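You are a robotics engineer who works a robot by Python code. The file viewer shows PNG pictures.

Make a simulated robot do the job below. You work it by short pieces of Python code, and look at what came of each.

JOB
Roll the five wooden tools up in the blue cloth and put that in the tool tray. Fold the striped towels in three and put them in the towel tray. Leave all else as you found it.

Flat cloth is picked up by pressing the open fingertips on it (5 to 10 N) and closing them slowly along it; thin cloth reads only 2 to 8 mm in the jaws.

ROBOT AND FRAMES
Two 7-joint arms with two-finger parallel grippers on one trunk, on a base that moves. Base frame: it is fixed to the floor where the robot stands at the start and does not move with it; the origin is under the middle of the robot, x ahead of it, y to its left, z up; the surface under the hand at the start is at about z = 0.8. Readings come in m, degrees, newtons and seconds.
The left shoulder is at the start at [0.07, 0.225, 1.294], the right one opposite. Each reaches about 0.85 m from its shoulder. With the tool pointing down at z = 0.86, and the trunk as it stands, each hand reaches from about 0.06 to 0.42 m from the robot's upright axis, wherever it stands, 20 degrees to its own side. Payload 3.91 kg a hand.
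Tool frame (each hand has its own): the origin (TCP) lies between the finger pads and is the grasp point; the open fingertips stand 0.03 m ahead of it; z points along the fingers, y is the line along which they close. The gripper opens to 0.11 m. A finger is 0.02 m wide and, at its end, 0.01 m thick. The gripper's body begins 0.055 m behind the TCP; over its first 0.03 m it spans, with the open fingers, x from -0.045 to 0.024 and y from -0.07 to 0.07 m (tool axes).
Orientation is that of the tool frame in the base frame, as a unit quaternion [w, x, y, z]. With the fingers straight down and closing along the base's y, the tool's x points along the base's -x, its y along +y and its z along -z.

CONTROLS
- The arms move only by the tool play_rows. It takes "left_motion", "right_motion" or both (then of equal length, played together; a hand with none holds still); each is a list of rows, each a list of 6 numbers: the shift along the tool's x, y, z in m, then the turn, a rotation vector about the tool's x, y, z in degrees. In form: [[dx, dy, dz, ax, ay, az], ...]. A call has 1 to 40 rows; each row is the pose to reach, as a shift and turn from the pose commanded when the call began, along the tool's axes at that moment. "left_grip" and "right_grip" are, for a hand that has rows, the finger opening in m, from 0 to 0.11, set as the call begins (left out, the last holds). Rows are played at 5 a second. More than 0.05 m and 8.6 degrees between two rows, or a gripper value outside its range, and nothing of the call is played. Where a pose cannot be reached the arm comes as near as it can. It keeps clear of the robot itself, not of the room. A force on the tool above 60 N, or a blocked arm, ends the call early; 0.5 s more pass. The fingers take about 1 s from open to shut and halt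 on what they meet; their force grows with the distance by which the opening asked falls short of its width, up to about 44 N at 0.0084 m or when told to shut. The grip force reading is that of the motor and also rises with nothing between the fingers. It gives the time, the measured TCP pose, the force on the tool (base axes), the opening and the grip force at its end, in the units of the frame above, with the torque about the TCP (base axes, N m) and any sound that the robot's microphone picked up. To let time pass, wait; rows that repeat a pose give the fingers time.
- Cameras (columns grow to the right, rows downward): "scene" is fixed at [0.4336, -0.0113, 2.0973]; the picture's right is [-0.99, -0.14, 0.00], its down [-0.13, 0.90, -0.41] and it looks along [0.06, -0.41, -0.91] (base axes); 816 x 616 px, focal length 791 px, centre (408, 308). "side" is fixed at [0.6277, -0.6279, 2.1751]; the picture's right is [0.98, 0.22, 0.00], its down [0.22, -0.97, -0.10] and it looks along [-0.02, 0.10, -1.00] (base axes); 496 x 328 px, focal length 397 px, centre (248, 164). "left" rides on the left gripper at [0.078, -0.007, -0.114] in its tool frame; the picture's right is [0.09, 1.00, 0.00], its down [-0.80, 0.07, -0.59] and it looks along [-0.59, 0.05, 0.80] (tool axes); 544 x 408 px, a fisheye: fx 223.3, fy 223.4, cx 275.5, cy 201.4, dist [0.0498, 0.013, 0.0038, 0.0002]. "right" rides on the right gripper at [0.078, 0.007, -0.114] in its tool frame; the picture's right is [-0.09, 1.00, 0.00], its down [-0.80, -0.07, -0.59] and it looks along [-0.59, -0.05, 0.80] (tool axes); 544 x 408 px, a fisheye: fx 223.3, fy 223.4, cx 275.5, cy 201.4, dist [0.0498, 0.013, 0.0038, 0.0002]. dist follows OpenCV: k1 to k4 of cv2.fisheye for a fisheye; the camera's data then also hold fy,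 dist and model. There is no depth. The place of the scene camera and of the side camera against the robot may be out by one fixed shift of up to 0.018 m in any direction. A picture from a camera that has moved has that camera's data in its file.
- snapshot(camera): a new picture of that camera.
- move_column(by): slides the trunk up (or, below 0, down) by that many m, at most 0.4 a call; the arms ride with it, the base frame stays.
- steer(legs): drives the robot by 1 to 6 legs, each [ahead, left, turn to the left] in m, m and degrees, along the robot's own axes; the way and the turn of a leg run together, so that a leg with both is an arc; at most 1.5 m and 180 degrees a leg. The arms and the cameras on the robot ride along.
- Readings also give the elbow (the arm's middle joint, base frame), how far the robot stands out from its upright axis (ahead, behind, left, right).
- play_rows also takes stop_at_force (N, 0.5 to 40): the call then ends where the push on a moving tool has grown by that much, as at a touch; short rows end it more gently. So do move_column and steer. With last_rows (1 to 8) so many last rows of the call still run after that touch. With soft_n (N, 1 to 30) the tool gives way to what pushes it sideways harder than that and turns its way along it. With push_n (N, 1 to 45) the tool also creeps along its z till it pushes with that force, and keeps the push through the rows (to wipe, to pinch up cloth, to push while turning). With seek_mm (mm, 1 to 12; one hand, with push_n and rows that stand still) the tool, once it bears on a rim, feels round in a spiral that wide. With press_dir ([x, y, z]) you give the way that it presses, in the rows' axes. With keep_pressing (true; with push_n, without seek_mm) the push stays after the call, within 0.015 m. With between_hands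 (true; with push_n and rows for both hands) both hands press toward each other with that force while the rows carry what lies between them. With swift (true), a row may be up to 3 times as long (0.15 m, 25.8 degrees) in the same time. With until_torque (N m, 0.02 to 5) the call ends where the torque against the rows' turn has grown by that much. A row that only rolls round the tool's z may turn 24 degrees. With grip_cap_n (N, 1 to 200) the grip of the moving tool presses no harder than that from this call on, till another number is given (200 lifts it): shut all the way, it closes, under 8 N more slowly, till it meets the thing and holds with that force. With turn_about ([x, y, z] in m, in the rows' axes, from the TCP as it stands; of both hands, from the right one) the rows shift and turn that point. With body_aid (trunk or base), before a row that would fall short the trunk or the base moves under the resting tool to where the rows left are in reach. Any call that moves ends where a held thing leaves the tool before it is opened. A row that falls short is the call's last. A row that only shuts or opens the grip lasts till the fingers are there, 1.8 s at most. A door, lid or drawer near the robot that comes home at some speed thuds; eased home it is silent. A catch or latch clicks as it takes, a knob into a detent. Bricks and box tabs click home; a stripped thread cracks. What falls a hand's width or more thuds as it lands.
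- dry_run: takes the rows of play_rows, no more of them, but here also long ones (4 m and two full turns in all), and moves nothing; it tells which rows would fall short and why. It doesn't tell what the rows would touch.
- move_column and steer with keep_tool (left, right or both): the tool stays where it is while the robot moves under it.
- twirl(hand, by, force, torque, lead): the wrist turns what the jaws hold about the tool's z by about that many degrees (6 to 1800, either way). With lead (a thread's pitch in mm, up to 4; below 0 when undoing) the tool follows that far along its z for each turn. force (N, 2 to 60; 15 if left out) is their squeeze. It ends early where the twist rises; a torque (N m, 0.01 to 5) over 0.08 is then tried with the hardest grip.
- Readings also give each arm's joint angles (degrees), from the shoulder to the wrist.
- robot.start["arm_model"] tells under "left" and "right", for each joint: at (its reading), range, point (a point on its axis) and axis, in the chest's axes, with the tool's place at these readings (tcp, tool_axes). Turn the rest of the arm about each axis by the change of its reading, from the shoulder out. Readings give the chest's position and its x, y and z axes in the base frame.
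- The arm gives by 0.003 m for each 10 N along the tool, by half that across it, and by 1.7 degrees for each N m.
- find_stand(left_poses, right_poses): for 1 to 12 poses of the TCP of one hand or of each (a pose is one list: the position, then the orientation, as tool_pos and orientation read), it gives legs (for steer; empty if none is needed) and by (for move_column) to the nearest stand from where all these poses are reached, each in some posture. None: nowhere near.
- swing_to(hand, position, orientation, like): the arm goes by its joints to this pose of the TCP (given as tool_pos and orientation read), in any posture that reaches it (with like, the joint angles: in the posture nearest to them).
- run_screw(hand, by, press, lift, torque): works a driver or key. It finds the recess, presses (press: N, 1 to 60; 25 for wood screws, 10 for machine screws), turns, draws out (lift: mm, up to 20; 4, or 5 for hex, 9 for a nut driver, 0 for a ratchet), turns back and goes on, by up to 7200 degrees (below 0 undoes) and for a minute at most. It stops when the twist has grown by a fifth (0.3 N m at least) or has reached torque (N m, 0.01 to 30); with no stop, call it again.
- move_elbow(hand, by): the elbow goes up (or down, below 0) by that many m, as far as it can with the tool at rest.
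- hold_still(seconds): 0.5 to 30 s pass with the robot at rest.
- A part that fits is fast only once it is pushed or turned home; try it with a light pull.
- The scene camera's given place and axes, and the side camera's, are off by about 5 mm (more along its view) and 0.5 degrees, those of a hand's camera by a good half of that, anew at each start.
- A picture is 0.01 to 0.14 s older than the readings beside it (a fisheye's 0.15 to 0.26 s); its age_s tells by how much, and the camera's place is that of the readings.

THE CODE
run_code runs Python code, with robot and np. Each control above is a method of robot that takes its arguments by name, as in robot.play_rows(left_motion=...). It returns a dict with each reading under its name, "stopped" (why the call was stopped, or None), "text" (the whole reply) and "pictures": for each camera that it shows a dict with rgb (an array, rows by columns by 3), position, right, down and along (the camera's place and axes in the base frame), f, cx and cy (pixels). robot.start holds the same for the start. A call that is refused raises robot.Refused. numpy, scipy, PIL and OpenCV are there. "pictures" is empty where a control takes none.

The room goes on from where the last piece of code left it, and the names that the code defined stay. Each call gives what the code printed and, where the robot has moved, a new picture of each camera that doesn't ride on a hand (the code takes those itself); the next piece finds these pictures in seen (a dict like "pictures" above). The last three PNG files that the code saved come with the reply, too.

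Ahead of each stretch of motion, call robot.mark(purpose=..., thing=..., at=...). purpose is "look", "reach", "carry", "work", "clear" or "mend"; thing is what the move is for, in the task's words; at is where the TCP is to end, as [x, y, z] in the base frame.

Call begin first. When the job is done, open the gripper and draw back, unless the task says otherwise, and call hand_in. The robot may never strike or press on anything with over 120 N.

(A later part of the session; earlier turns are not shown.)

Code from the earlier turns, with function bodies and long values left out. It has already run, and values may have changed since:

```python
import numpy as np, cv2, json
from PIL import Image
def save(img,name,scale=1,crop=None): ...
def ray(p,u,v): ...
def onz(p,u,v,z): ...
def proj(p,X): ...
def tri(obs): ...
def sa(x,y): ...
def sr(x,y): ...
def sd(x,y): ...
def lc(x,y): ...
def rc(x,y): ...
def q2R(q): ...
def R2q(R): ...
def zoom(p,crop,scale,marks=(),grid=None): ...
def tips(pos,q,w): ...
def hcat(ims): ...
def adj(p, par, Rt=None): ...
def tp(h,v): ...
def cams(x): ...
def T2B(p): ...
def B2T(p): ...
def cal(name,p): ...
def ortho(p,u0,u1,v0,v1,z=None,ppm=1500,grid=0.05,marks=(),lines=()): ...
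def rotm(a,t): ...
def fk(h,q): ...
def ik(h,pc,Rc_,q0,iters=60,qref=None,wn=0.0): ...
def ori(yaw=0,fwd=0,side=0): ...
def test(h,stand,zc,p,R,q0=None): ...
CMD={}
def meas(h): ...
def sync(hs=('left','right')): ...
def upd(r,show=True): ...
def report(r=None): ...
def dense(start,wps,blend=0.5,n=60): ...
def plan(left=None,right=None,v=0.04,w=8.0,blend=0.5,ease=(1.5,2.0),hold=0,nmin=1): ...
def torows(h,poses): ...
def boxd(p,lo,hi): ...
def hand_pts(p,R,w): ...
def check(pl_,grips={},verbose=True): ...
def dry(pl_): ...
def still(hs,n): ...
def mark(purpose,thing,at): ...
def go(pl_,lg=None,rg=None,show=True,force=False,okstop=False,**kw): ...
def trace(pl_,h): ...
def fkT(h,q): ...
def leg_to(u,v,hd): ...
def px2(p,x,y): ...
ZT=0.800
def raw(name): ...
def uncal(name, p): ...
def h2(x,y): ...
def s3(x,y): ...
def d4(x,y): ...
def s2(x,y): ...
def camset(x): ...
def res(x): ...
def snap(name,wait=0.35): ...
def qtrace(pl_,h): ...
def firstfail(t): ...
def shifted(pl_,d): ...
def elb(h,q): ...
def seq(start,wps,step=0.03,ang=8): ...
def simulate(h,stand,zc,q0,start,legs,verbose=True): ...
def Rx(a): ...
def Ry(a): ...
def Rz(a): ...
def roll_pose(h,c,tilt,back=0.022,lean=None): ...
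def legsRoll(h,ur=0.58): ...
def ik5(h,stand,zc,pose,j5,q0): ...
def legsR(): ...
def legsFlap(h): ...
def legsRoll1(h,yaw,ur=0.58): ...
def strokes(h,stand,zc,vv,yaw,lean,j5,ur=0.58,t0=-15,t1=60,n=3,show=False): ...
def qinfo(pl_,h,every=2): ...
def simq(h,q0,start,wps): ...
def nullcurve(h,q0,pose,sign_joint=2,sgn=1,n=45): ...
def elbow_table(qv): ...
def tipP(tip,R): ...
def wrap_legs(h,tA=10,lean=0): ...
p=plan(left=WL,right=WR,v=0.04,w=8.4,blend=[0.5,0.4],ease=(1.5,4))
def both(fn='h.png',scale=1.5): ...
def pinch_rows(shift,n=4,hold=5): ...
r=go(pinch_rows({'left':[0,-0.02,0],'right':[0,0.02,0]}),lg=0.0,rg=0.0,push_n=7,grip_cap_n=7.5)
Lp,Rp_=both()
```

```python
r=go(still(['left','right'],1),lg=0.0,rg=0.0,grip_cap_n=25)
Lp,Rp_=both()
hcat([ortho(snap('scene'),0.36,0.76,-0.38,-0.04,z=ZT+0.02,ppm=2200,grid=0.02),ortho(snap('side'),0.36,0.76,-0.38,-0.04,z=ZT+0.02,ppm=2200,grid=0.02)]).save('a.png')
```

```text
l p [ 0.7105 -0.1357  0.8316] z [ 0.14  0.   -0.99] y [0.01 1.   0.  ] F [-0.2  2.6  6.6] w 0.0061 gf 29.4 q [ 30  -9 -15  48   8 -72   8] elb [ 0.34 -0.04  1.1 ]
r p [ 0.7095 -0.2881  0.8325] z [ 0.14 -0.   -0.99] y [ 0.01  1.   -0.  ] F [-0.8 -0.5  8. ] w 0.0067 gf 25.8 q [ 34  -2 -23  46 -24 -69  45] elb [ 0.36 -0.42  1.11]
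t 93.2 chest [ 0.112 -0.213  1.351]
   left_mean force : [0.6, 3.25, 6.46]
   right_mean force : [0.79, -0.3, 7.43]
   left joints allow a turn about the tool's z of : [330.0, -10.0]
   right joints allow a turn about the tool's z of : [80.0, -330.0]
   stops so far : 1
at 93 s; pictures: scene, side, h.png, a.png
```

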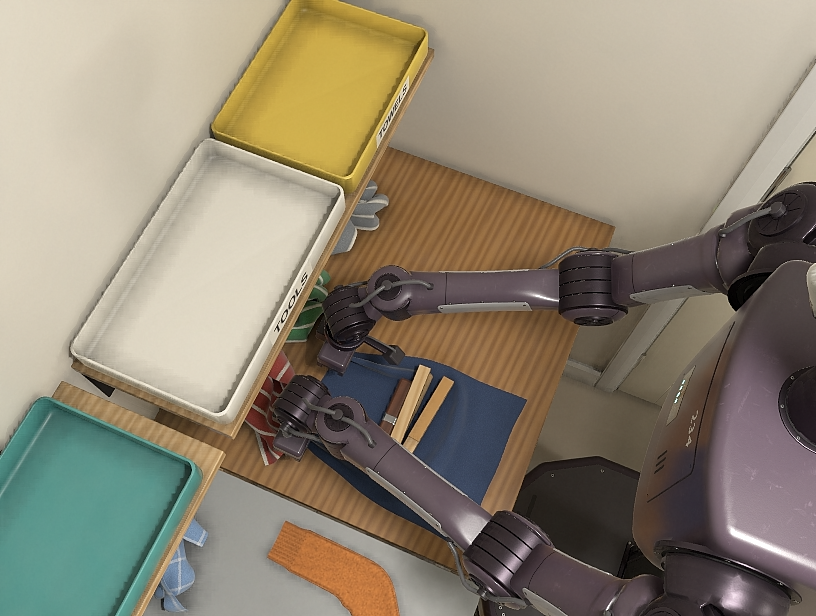

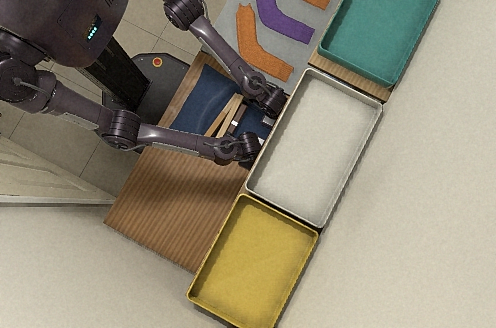

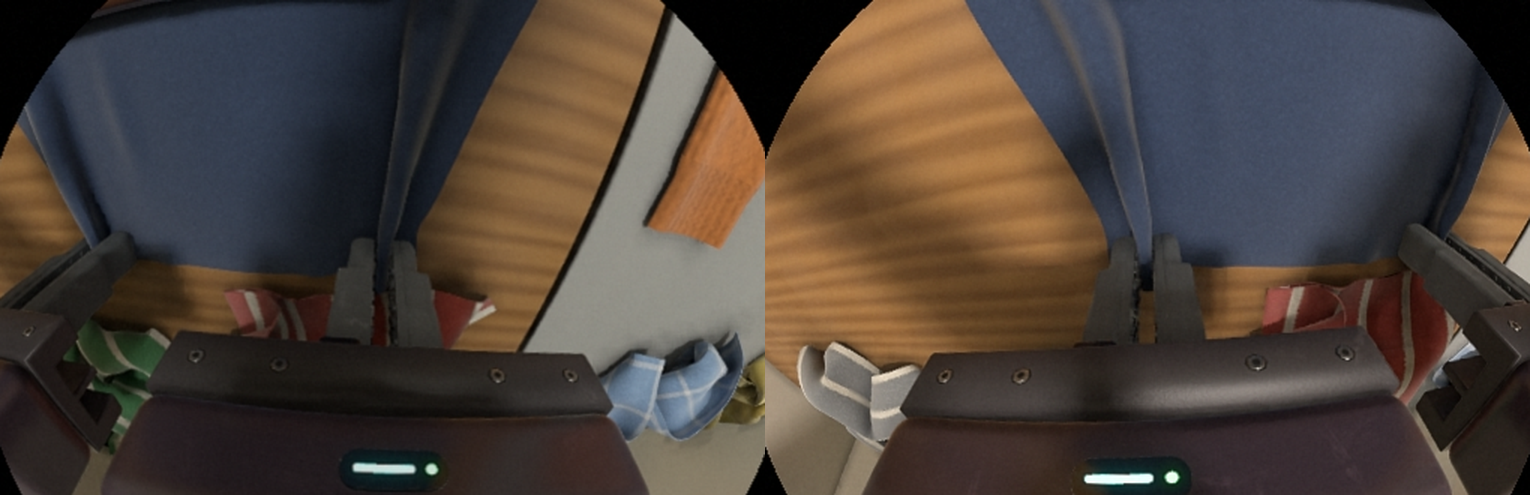

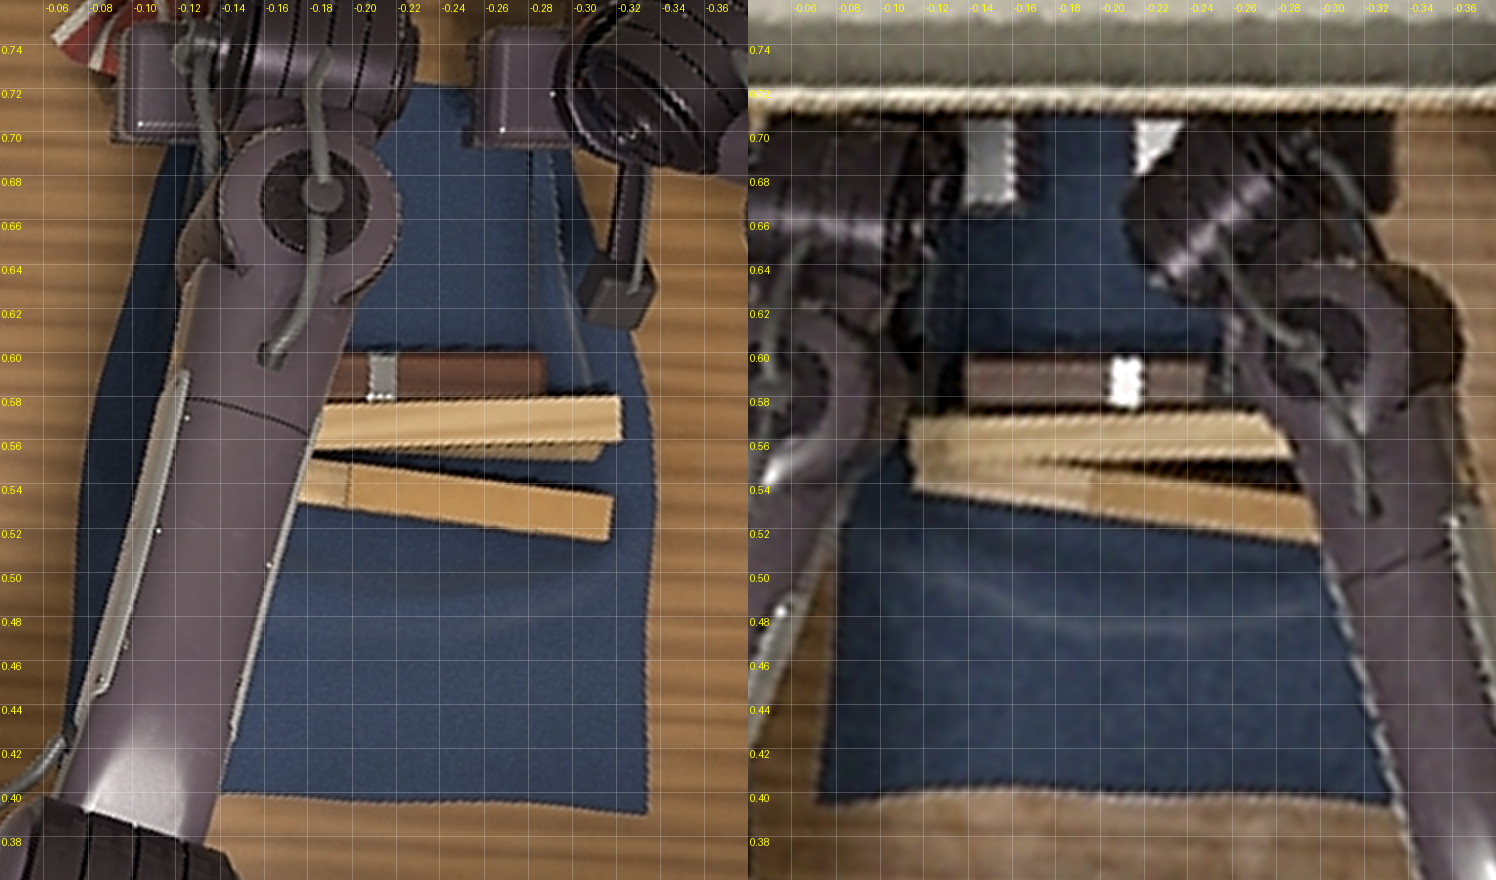

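```python
def tip(h): p_,R_=CMD[h]; return p_+R_[:,2]*0.03
print(tip('left'),tip('right'))
o=lambda t: Rz(-0.7)@ori(0,t)
vl,vr=tip('left')[1],tip('right')[1]
arc=[(0.700,0.835,13),(0.665,0.880,19),(0.605,0.906,25),(0.548,0.892,31)]
WL=[tipP([u_,vl,z_],o(t)) for u_,z_,t in arc+[(0.524,0.852,35),(0.524,0.822,35)]]
WR=[tipP([u_,vr,z_],o(t)) for u_,z_,t in arc+[(0.519,0.855,35),(0.514,0.828,35)]]
p=plan(left=WL,right=WR,v=0.022,w=6,blend=0.5,ease=(2.5,3)); check(p); print(dry(p))
QL=qinfo(p,'left',4); QR=qinfo(p,'right',4)
mark('work','blue cloth',p['right'][-1][0])
go(p)
Lp,Rp_=both()
hcat([ortho(snap('scene'),0.36,0.76,-0.38,-0.04,z=ZT+0.02,ppm=2200,grid=0.02),ortho(snap('side'),0.36,0.76,-0.38,-0.04,z=ZT+0.02,ppm=2200,grid=0.02)]).save('a.png')
```

```text
[ 0.7146 -0.1354  0.8019] [ 0.7136 -0.2883  0.8028]
 check left 16 rows {'shelf': 0.029, 'wall': 0.521, 'back': 0.216, 'body_z': 0.072, 'tip_z': 0.006, 'err': 0.0} q_end [ -3.  25. -56. 103.  36. -56.  26.]
 check right 16 rows {'shelf': 0.029, 'wall': 0.056, 'back': 0.217, 'body_z': 0.078, 'tip_z': 0.007, 'err': 0.0} q_end [ 28.  39. -90. 106.  17. -67.  75.]
every row is in reach
     0 [ 29.  -9. -16.  50.   9. -72.   9.] elb [ 0.34  -0.037  1.102]  J2
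     4 [ 14.  -1. -25.  83.  15. -79.   9.] elb [ 0.267 -0.001  1.063]  
     8 [  2.  13. -39. 106.  25. -78.  16.] elb [0.206 0.071 1.056]  
     12 [ -2.  26. -56. 108.  39. -62.  23.] elb [0.182 0.131 1.073]  
     15 [ -3.  25. -56. 103.  36. -56.  26.] elb [0.174 0.125 1.071]  
     0 [ 33.  -1. -23.  49. -24. -70.  46.] elb [ 0.358 -0.421  1.111]  
     4 [ 18.   6. -26.  82. -26. -78.  52.] elb [ 0.289 -0.458  1.073]  
     8 [  8.  21. -37. 106. -20. -78.  62.] elb [ 0.233 -0.53   1.072]  
     12 [ 25.  40. -81. 111.  10. -70.  74.] elb [ 0.284 -0.614  1.134]  
     15 [ 28.  39. -90. 106.  17. -67.  75.] elb [ 0.295 -0.608  1.135]  
l p [ 0.5049 -0.1347  0.8442] z [ 0.57 -0.01 -0.82] y [ 0.01  1.   -0.01] F [-0.4  3.   1.8] w 0.006 gf 26.9 q [ -5  24 -54 103  36 -55  24] elb [0.16 0.12 1.07]
r p [ 0.4945 -0.2882  0.8511] z [ 0.57  0.   -0.82] y [0.01 1.   0.01] F [-0.9  0.4  5.7] w 0.0066 gf 26.1 q [ 28  39 -90 107  18 -67  74] elb [ 0.29 -0.61  1.13]
t 96.8 chest [ 0.11  -0.213  1.35 ]
   left joints allow a turn about the tool's z of : [350.0, -100.0]
   right joints allow a turn about the tool's z of : [190.0, -360.0]
   stops so far : 1
at 97 s; pictures: scene, side, h.png, a.png
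```

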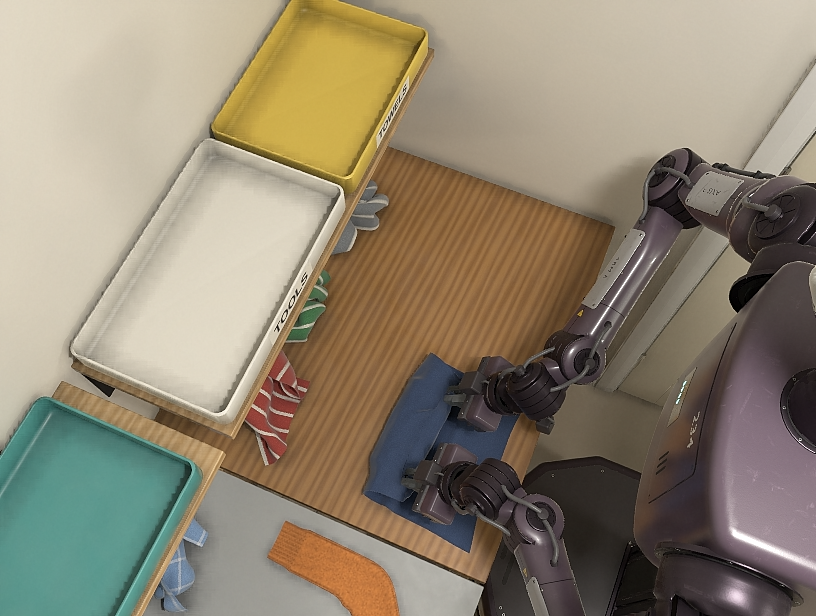

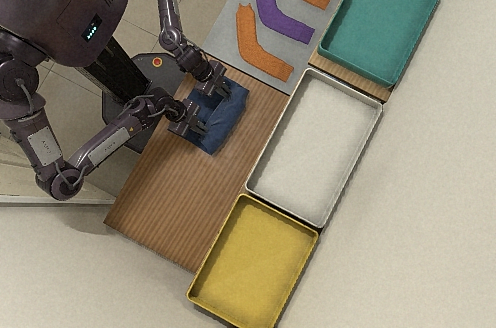

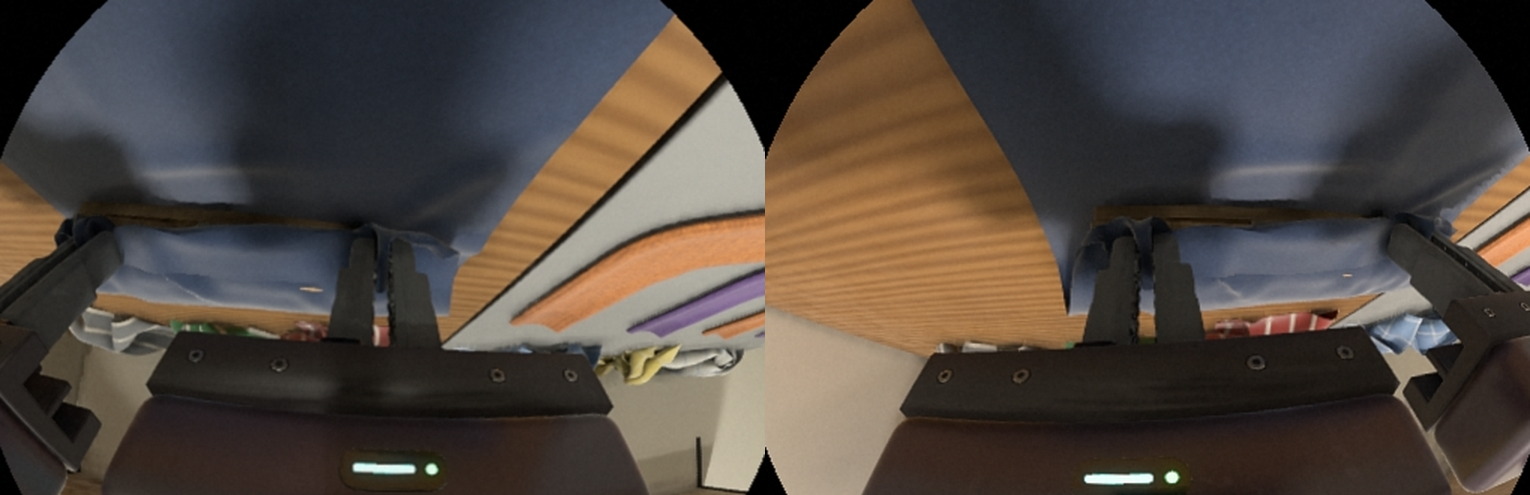

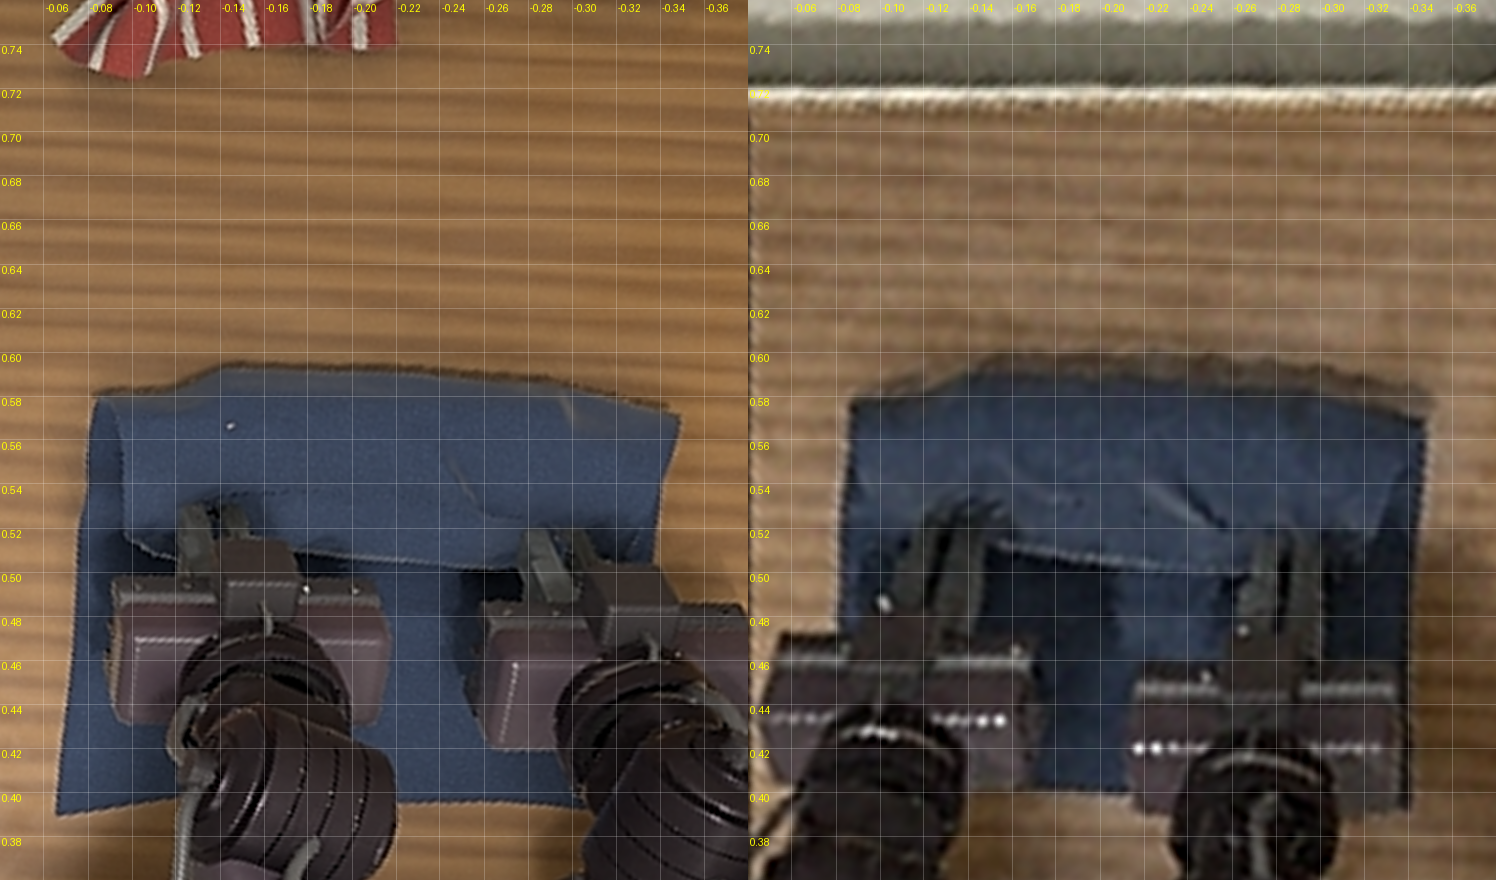

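```python
def gam(p,g=0.55):
    q=dict(p); q['rgb']=(255*(np.asarray(p['rgb'])/255.)**g).astype(np.uint8); return q
a=zoom(gam(Lp),(50,110,350,230),4,grid=20); b=zoom(gam(Rp_),(200,110,500,230),4,grid=20)
def vcat(ims):
    W=max(i.width for i in ims); H=sum(i.height for i in ims); o_=Image.new('RGB',(W,H)); y=0
    for i in ims: o_.paste(i,(0,y)); y+=i.height
    return o_
vcat([a,b]).save('h.png')
hcat([ortho(gam(Lp),0.46,0.60,-0.35,-0.07,z=ZT+0.003,ppm=2600,grid=0.02),ortho(gam(Rp_),0.46,0.60,-0.35,-0.07,z=ZT+0.003,ppm=2600,grid=0.02)]).save('a.png')
print(tip('left'),tip('right'))
```

```text
[ 0.524  -0.1354  0.822 ] [ 0.514  -0.2883  0.828 ]
at 97 s; pictures: h.png, a.png
```

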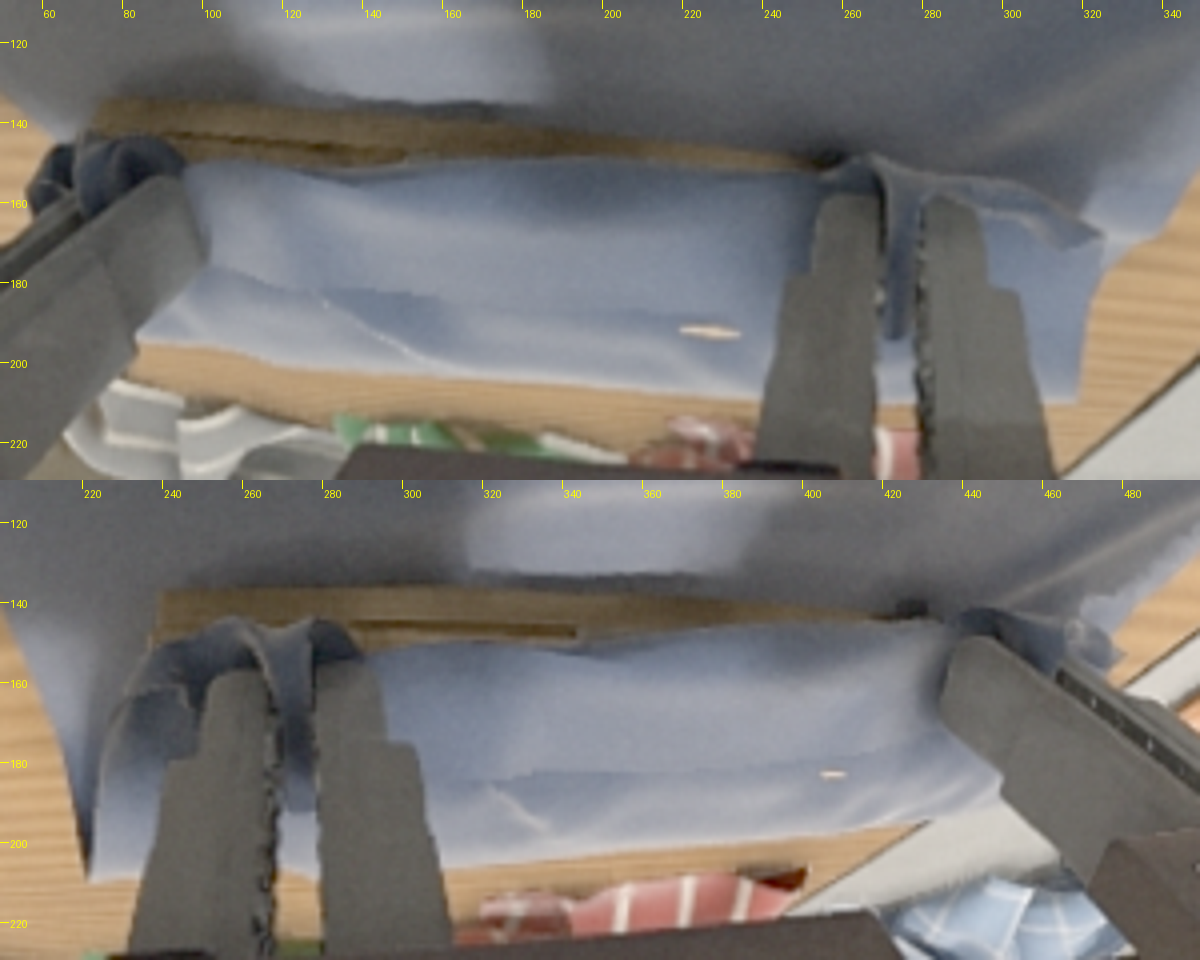

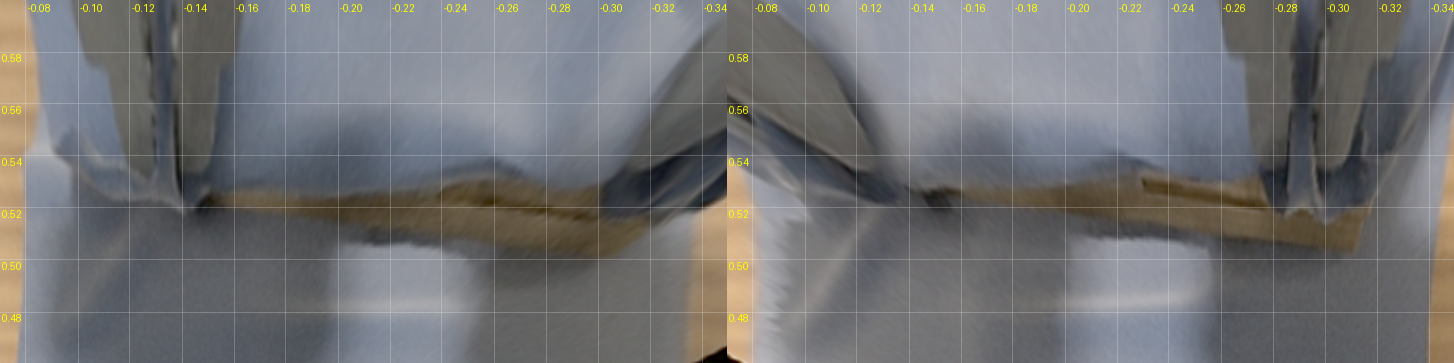

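```python
pl_={}
for h,s in(('left',1),('right',-1)):
    p_,R_=CMD[h]
    pl_[h]=[(p_+[0,s*0.004,0.002],R_),(p_+[0,s*0.010,0.003],R_),(p_+[0,s*0.015,0.003],R_),(p_+[-0.002,s*0.016,0.006],R_),(p_+[-0.008,s*0.016,0.016],R_),(p_+[-0.016,s*0.014,0.032],R_),(p_+[-0.020,s*0.012,0.044],R_)]
check(pl_); mark('clear','blue cloth',pl_['right'][-1][0])
go(pl_,lg=0.05,rg=0.05)
Lp,Rp_=both()
def top2(u0=0.36,u1=0.66,v0=-0.38,v1=-0.04,z=0.82,ppm=2200,fn='a.png',grid=0.02):
    a=snap('scene'); b=snap('side'); hcat([ortho(gam(a,0.75),u0,u1,v0,v1,z=z,ppm=ppm,grid=grid),ortho(gam(b,0.75),u0,u1,v0,v1,z=z,ppm=ppm,grid=grid)]).save(fn); return a,b
_=top2()
```

```text
check left 7 rows {'shelf': 0.262, 'wall': 0.527, 'back': 0.428, 'body_z': 0.074, 'tip_z': 0.018, 'err': 0.0} q_end [ -5.  29. -58. 113.  45. -61.  19.]
 check right 7 rows {'shelf': 0.268, 'wall': 0.038, 'back': 0.438, 'body_z': 0.08, 'tip_z': 0.024, 'err': 0.0} q_end [ 30.  45. -91. 117.  20. -72.  73.]
l p [ 0.4862 -0.123   0.8874] z [ 0.57 -0.01 -0.82] y [ 0.01  1.   -0.  ] F [-0.1  3.1 -0.7] w 0.0496 gf 0.0 q [ -6  29 -57 114  44 -60  19] elb [0.16 0.14 1.08]
r p [ 0.4761 -0.3004  0.8934] z [ 0.57  0.   -0.82] y [0. 1. 0.] F [ 2.4  0.4 -0.7] w 0.0503 gf 0.2 q [ 30  44 -93 117  22 -72  71] elb [ 0.29 -0.63  1.15]
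t 99.8 chest [ 0.112 -0.213  1.35 ]
   left joints allow a turn about the tool's z of : [360.0, -110.0]
   right joints allow a turn about the tool's z of : [190.0, -360.0]
   stops so far : 1
at 100 s; pictures: scene, side, h.png, a.png
```

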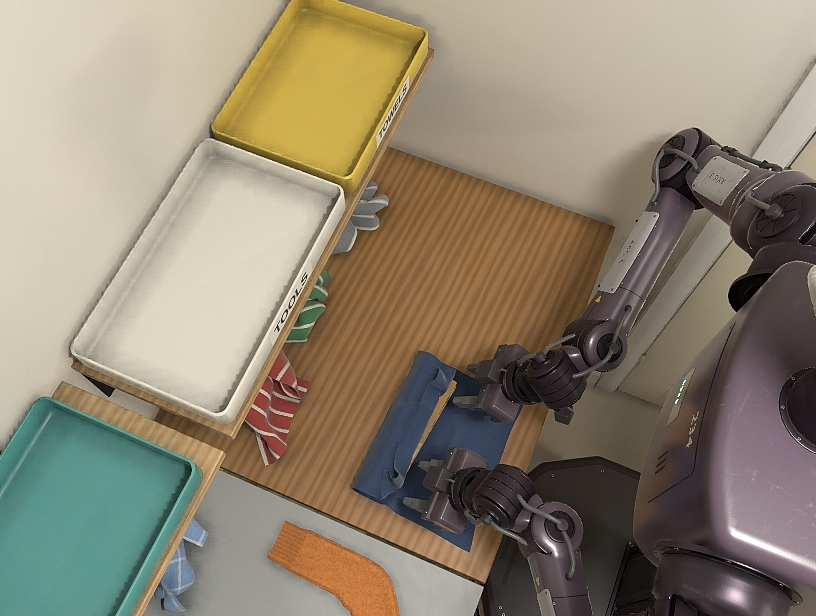

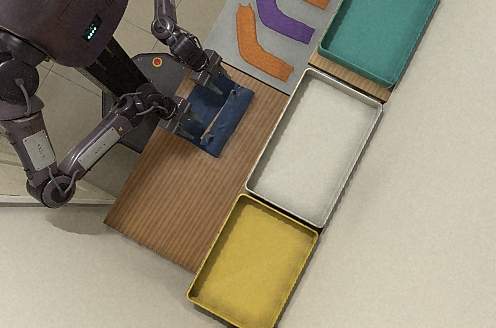

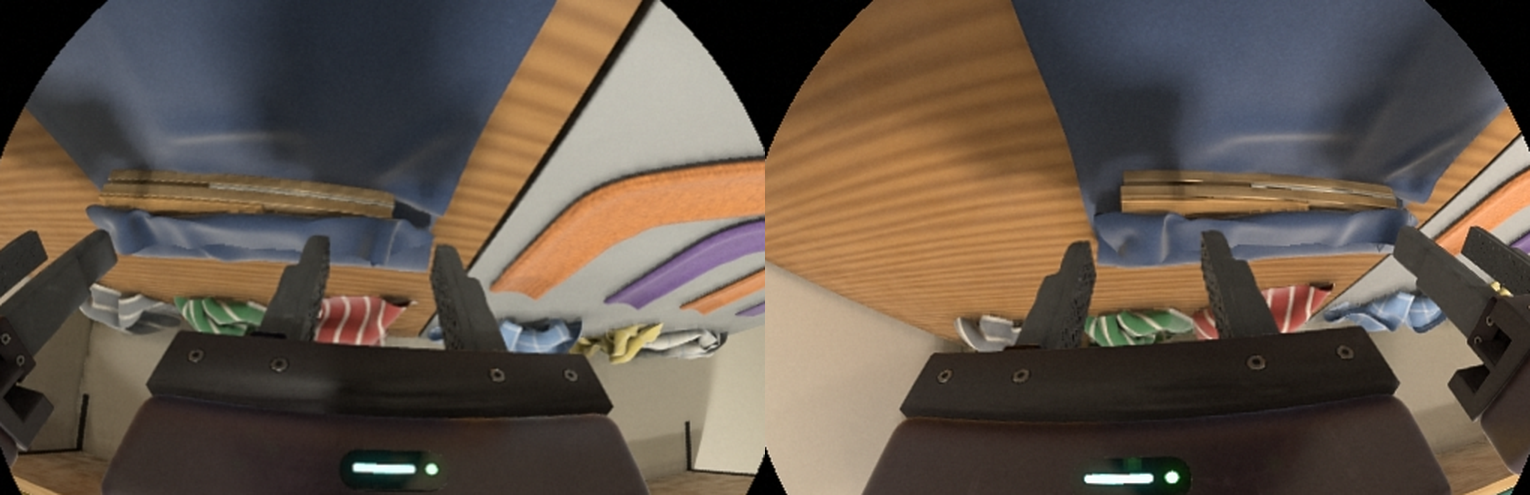

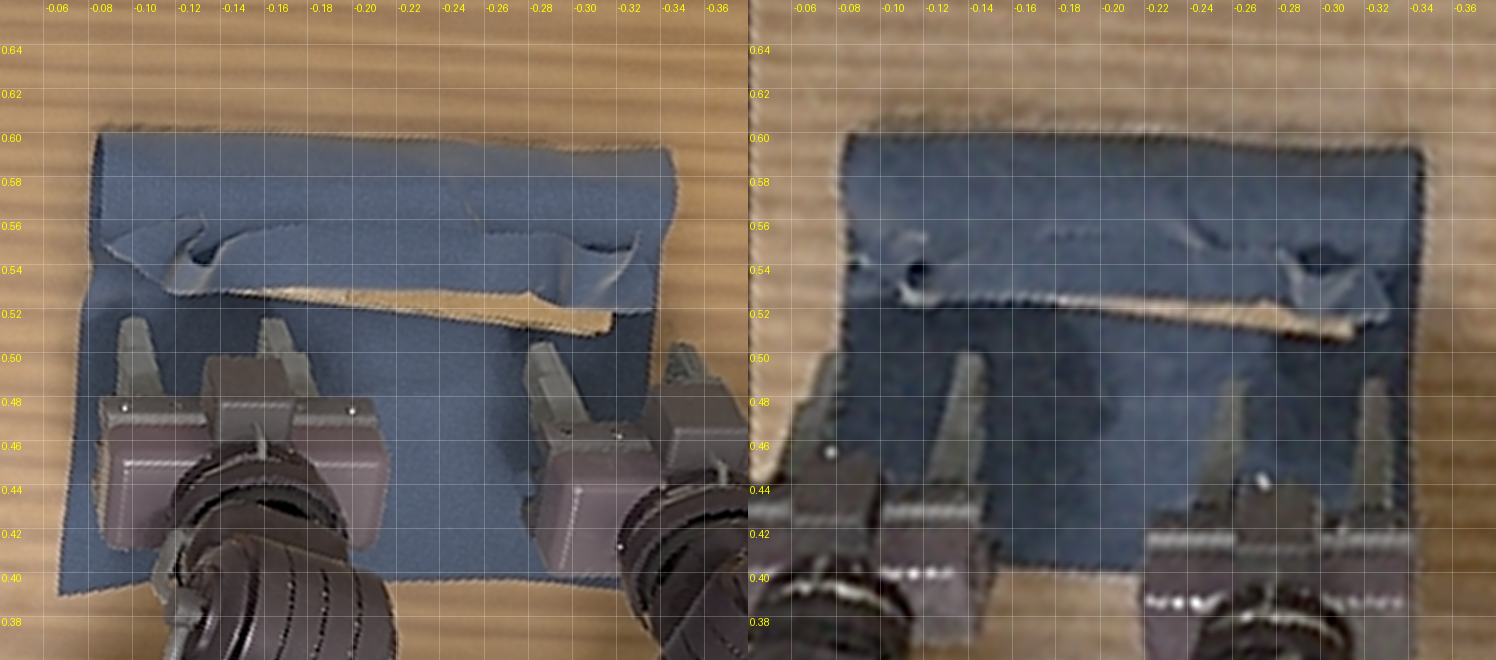

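```python
S6=snap('scene')
vcat([zoom(gam(Lp),(60,100,330,200),4,grid=20),zoom(gam(Rp_),(220,100,490,200),4,grid=20)]).save('h.png')
zoom(gam(S6,0.7),(345,340,475,520),7,grid=10).save('a.png')
```

```text
at 100 s; pictures: h.png, a.png
```

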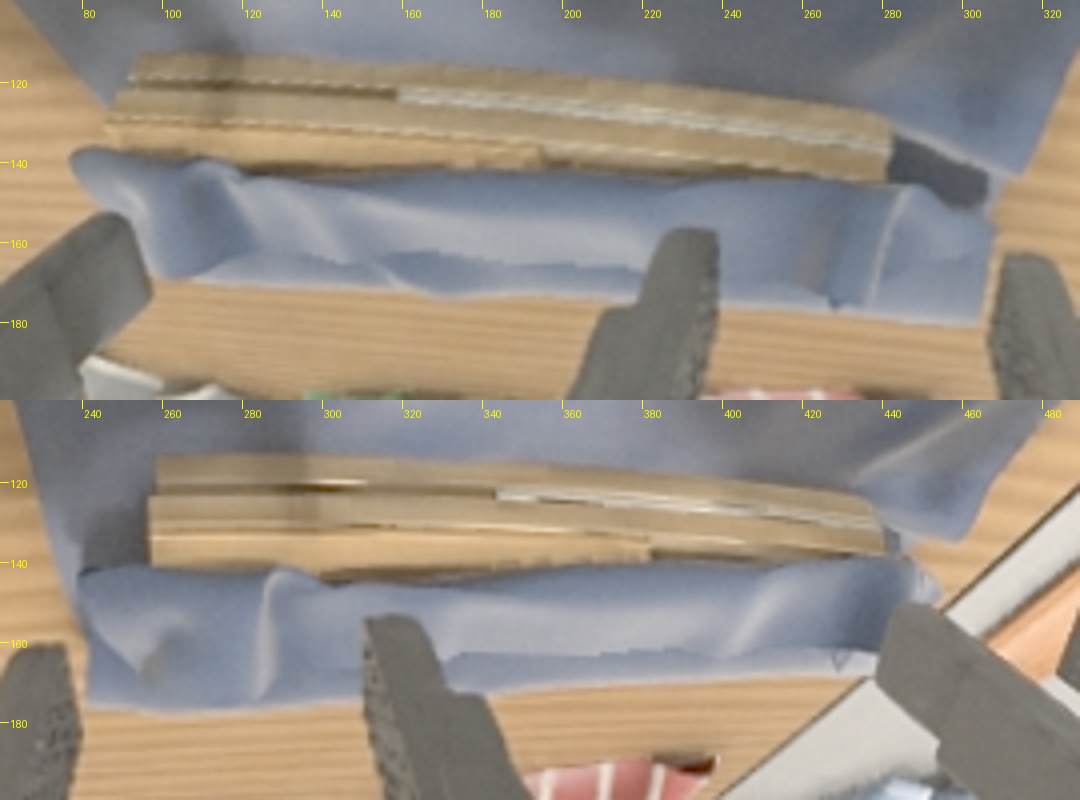

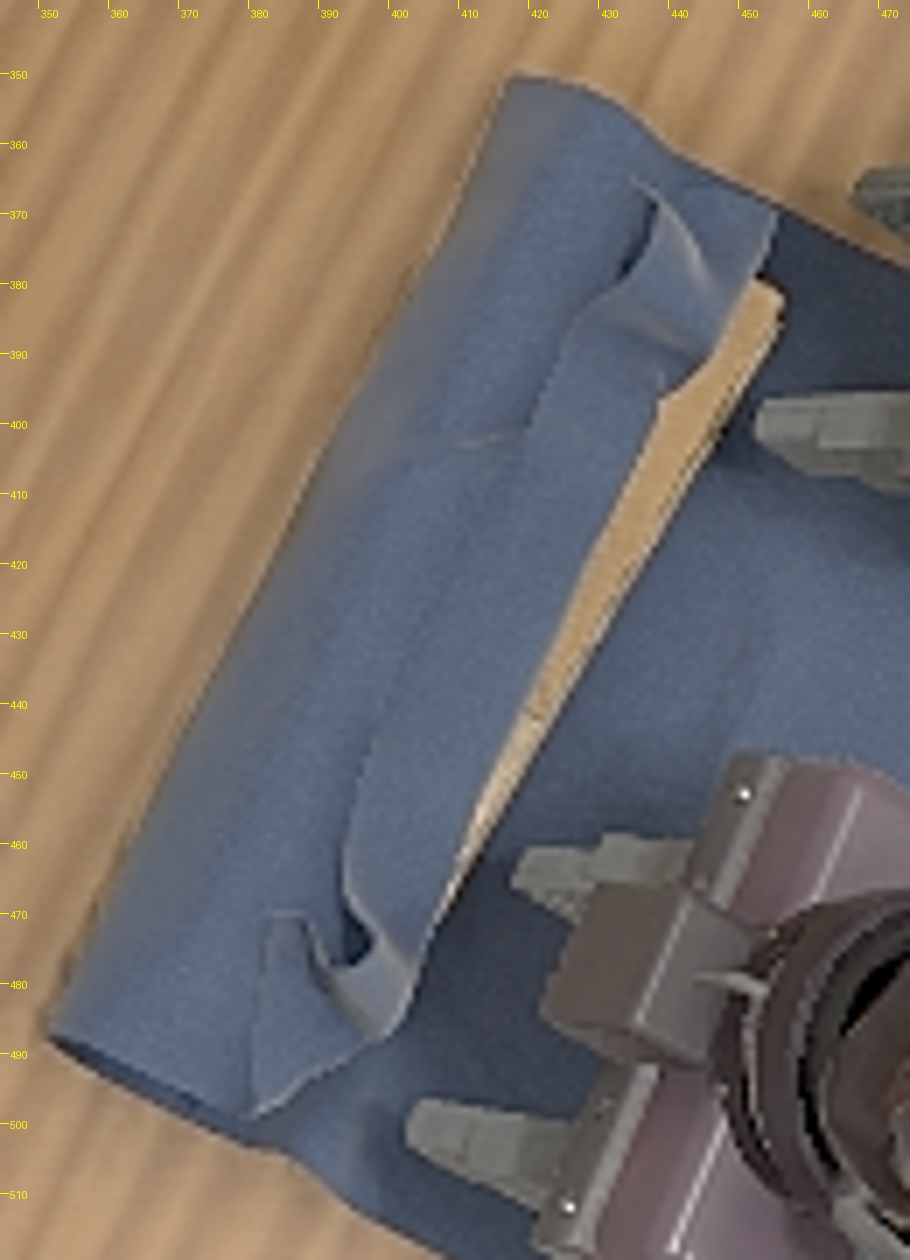

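```python
for n,o_ in dict(Ltip=[(S6,383.5,470),(Lp,267,176),(Rp_,429,166)],Lcorner=[(S6,380,499),(Lp,308,158)],Rtip=[(S6,435,365.5),(Rp_,257,169)],Rfold=[(S6,455.5,370),(Rp_,239,143),(Lp,77,139)],Rridge=[(S6,427,385),(Rp_,284,174)],Rridge2=[(S6,445,390.5),(Rp_,288,142)],stackR=[(S6,456.5,382),(Rp_,257,133),(Lp,86,131)]).items():
    X,e=tri(o_); print(n,B2T(X).round(4),e)
print(B2T(onz(Rp_,259,113.5,0.802)),B2T(onz(Lp,282,130,0.802)))
```

```text
Ltip [ 0.5596 -0.1273  0.8418] [array([0.5, 0.3]), array([0.9, 1.3]), array([-1.2, -0.6])]
Lcorner [ 0.5498 -0.0877  0.8211] [array([ 0.1, -0.7]), array([ 1. , -0.2])]
Rtip [ 0.5521 -0.322   0.8389] [array([-0.3,  0.7]), array([-1.2,  0.5])]
Rfold [ 0.5179 -0.3328  0.8279] [array([0.1, 0.3]), array([-0.8,  0. ]), array([0.5, 0.3])]
Rridge [ 0.5516 -0.2894  0.8449] [array([ 0.7, -2.8]), array([ 4.4, -2. ])]
Rridge2 [ 0.5204 -0.2898  0.8309] [array([-0.2,  1.1]), array([-1.8,  0.9])]
stackR [ 0.5093 -0.3146  0.8247] [array([-0.2,  0.2]), array([-0.3, -0.6]), array([-0.3,  0.5])]
[ 0.5107 -0.3124  0.802 ] [ 0.5334 -0.1173  0.802 ]
at 100 s; pictures: none, as the robot has not moved
```

```python
o=lambda t: ori(0,t)
WL=[tipP([0.540,-0.124,0.862],o(28)),tipP([0.549,-0.124,0.8355],o(25))]
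WR=[tipP([0.535,-0.305,0.865],o(28)),tipP([0.544,-0.305,0.8345],o(25))]
p=plan(left=WL,right=WR,v=0.016,w=5,blend=0.5,ease=(1.5,2.5)); check(p)
mark('mend','blue cloth',p['right'][-1][0])
go(p); Lp,Rp_=both('h0.png')
go(still(['left','right'],1),lg=0,rg=0,grip_cap_n=20)
Lp,Rp_=both()
```

```text
check left 7 rows {'shelf': 0.219, 'wall': 0.534, 'back': 0.402, 'body_z': 0.102, 'tip_z': 0.031, 'err': 0.0} q_end [ -5.  15. -39. 103.  23. -69.  19.]
 check right 7 rows {'shelf': 0.224, 'wall': 0.039, 'back': 0.407, 'body_z': 0.101, 'tip_z': 0.03, 'err': 0.0} q_end [  7.  31. -48. 104. -15. -69.  70.]
l p [ 0.5361 -0.1248  0.8588] z [ 0.42 -0.   -0.91] y [-0.  1. -0.] F [-0.9  2.3  0.2] w 0.0496 gf 0.0 q [ -6  16 -38 103  21 -68  20] elb [0.16 0.08 1.06]
r p [ 0.53   -0.3052  0.858 ] z [ 0.42  0.   -0.91] y [-0.  1. -0.] F [1.6 1.4 1.3] w 0.0503 gf 0.0 q [  8  31 -50 104 -14 -69  70] elb [ 0.23 -0.58  1.09]
t 101.6 chest [ 0.112 -0.213  1.35 ]
   left joints allow a turn about the tool's z of : [350.0, -70.0]
   right joints allow a turn about the tool's z of : [160.0, -350.0]
   stops so far : 1
l p [ 0.5361 -0.1251  0.8594] z [ 0.42 -0.01 -0.91] y [ 0.    1.   -0.01] F [-1.8  1.4  0. ] w 0.0025 gf 20.4 q [ -7  15 -38 103  21 -68  20] elb [0.16 0.08 1.06]
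r p [ 0.53   -0.3048  0.8586] z [ 0.42  0.01 -0.91] y [-0.01  1.    0.  ] F [ 0.2  2.6 -0.5] w 0.0029 gf 31.7 q [  7  31 -49 104 -16 -68  70] elb [ 0.22 -0.58  1.09]
t 104.7 chest [ 0.112 -0.213  1.35 ]
   left_mean force : [-0.07, 2.9, -0.38]
   right_mean force : [1.6, 1.64, 0.11]
   left joints allow a turn about the tool's z of : [350.0, -70.0]
   right joints allow a turn about the tool's z of : [160.0, -350.0]
   stops so far : 1
at 105 s; pictures: scene, side, h0.png, h.png
```

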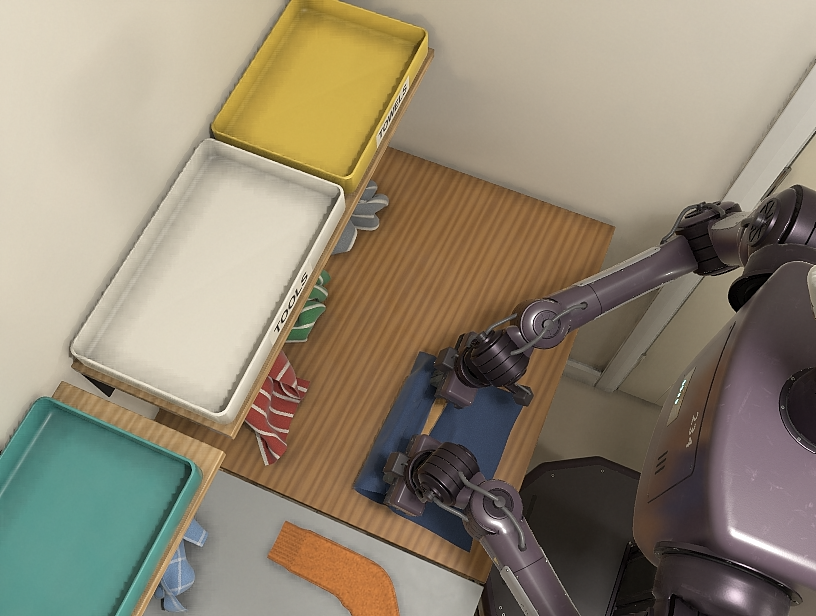

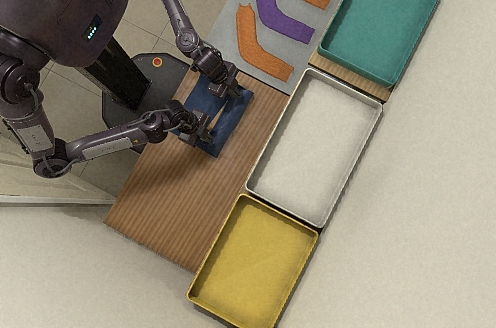

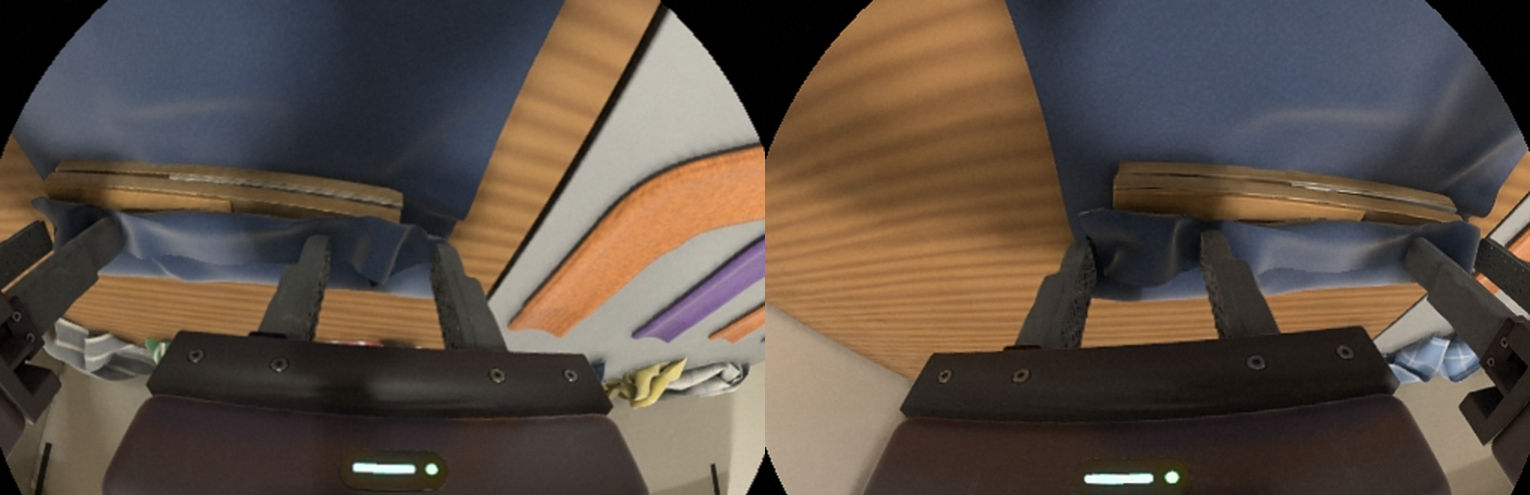

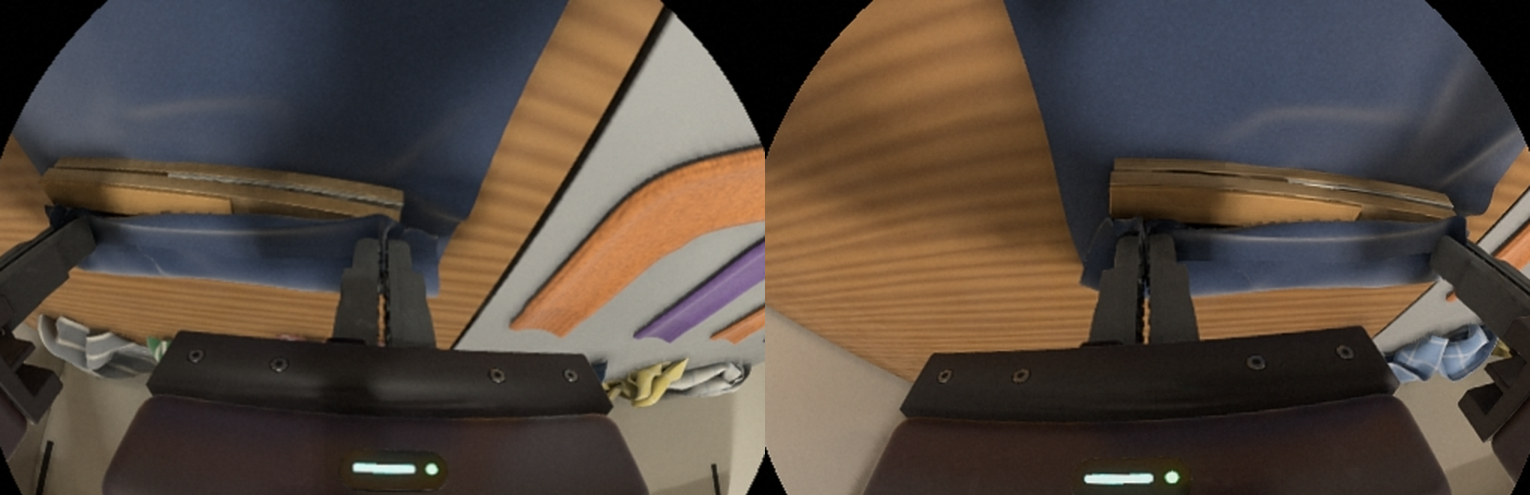

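```python
arc=[(0.556,0.868,23),(0.610,0.893,19),(0.672,0.868,14),(0.700,0.825,10),(0.701,0.810,10)]
WL=[tipP([u_,-0.129,z_],o(t)) for u_,z_,t in arc]; WR=[tipP([u_-0.004,-0.299,z_],o(t)) for u_,z_,t in arc]
p=plan(left=WL,right=WR,v=0.025,w=6,blend=0.5,ease=(2.5,3)); check(p); QL=qinfo(p,'left',4)
mark('mend','blue cloth',p['right'][-1][0])
go(p); Lp,Rp_=both(); _=top2(u1=0.76,z=0.822)
```

```text
check left 12 rows {'shelf': 0.03, 'wall': 0.529, 'back': 0.229, 'body_z': 0.09, 'tip_z': 0.008, 'err': 0.0} q_end [ 25.  -7. -17.  57.   8. -73.  10.]
 check right 12 rows {'shelf': 0.034, 'wall': 0.098, 'back': 0.233, 'body_z': 0.09, 'tip_z': 0.008, 'err': 0.0} q_end [ 30.   2. -24.  55. -31. -70.  52.]
     0 [ -5.  16. -39. 104.  22. -70.  20.] elb [0.17  0.083 1.057]  
     4 [  5.   6. -30.  98.  16. -83.  15.] elb [0.224 0.035 1.053]  
     8 [ 21.  -5. -19.  69.  10. -79.  10.] elb [ 0.301 -0.019  1.077]  
     11 [ 25.  -7. -17.  57.   8. -73.  10.] elb [ 0.323 -0.029  1.09 ]  J2
l p [ 0.6953 -0.1286  0.8358] z [ 0.17 -0.01 -0.99] y [-0.    1.   -0.01] F [2.1 1.  2.7] w 0.0025 gf 19.9 q [ 24  -7 -16  58   8 -73  10] elb [ 0.32 -0.03  1.09]
r p [ 0.6912 -0.2989  0.8369] z [ 0.17  0.01 -0.98] y [-0.  1.  0.] F [-0.5  1.1  3.7] w 0.0029 gf 21.9 q [ 29   2 -24  56 -31 -70  52] elb [ 0.34 -0.44  1.1 ]
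t 107.5 chest [ 0.114 -0.213  1.351]
   left joints allow a turn about the tool's z of : [330.0, -20.0]
   right joints allow a turn about the tool's z of : [100.0, -330.0]
   stops so far : 1
at 107 s; pictures: scene, side, h.png, a.png
```

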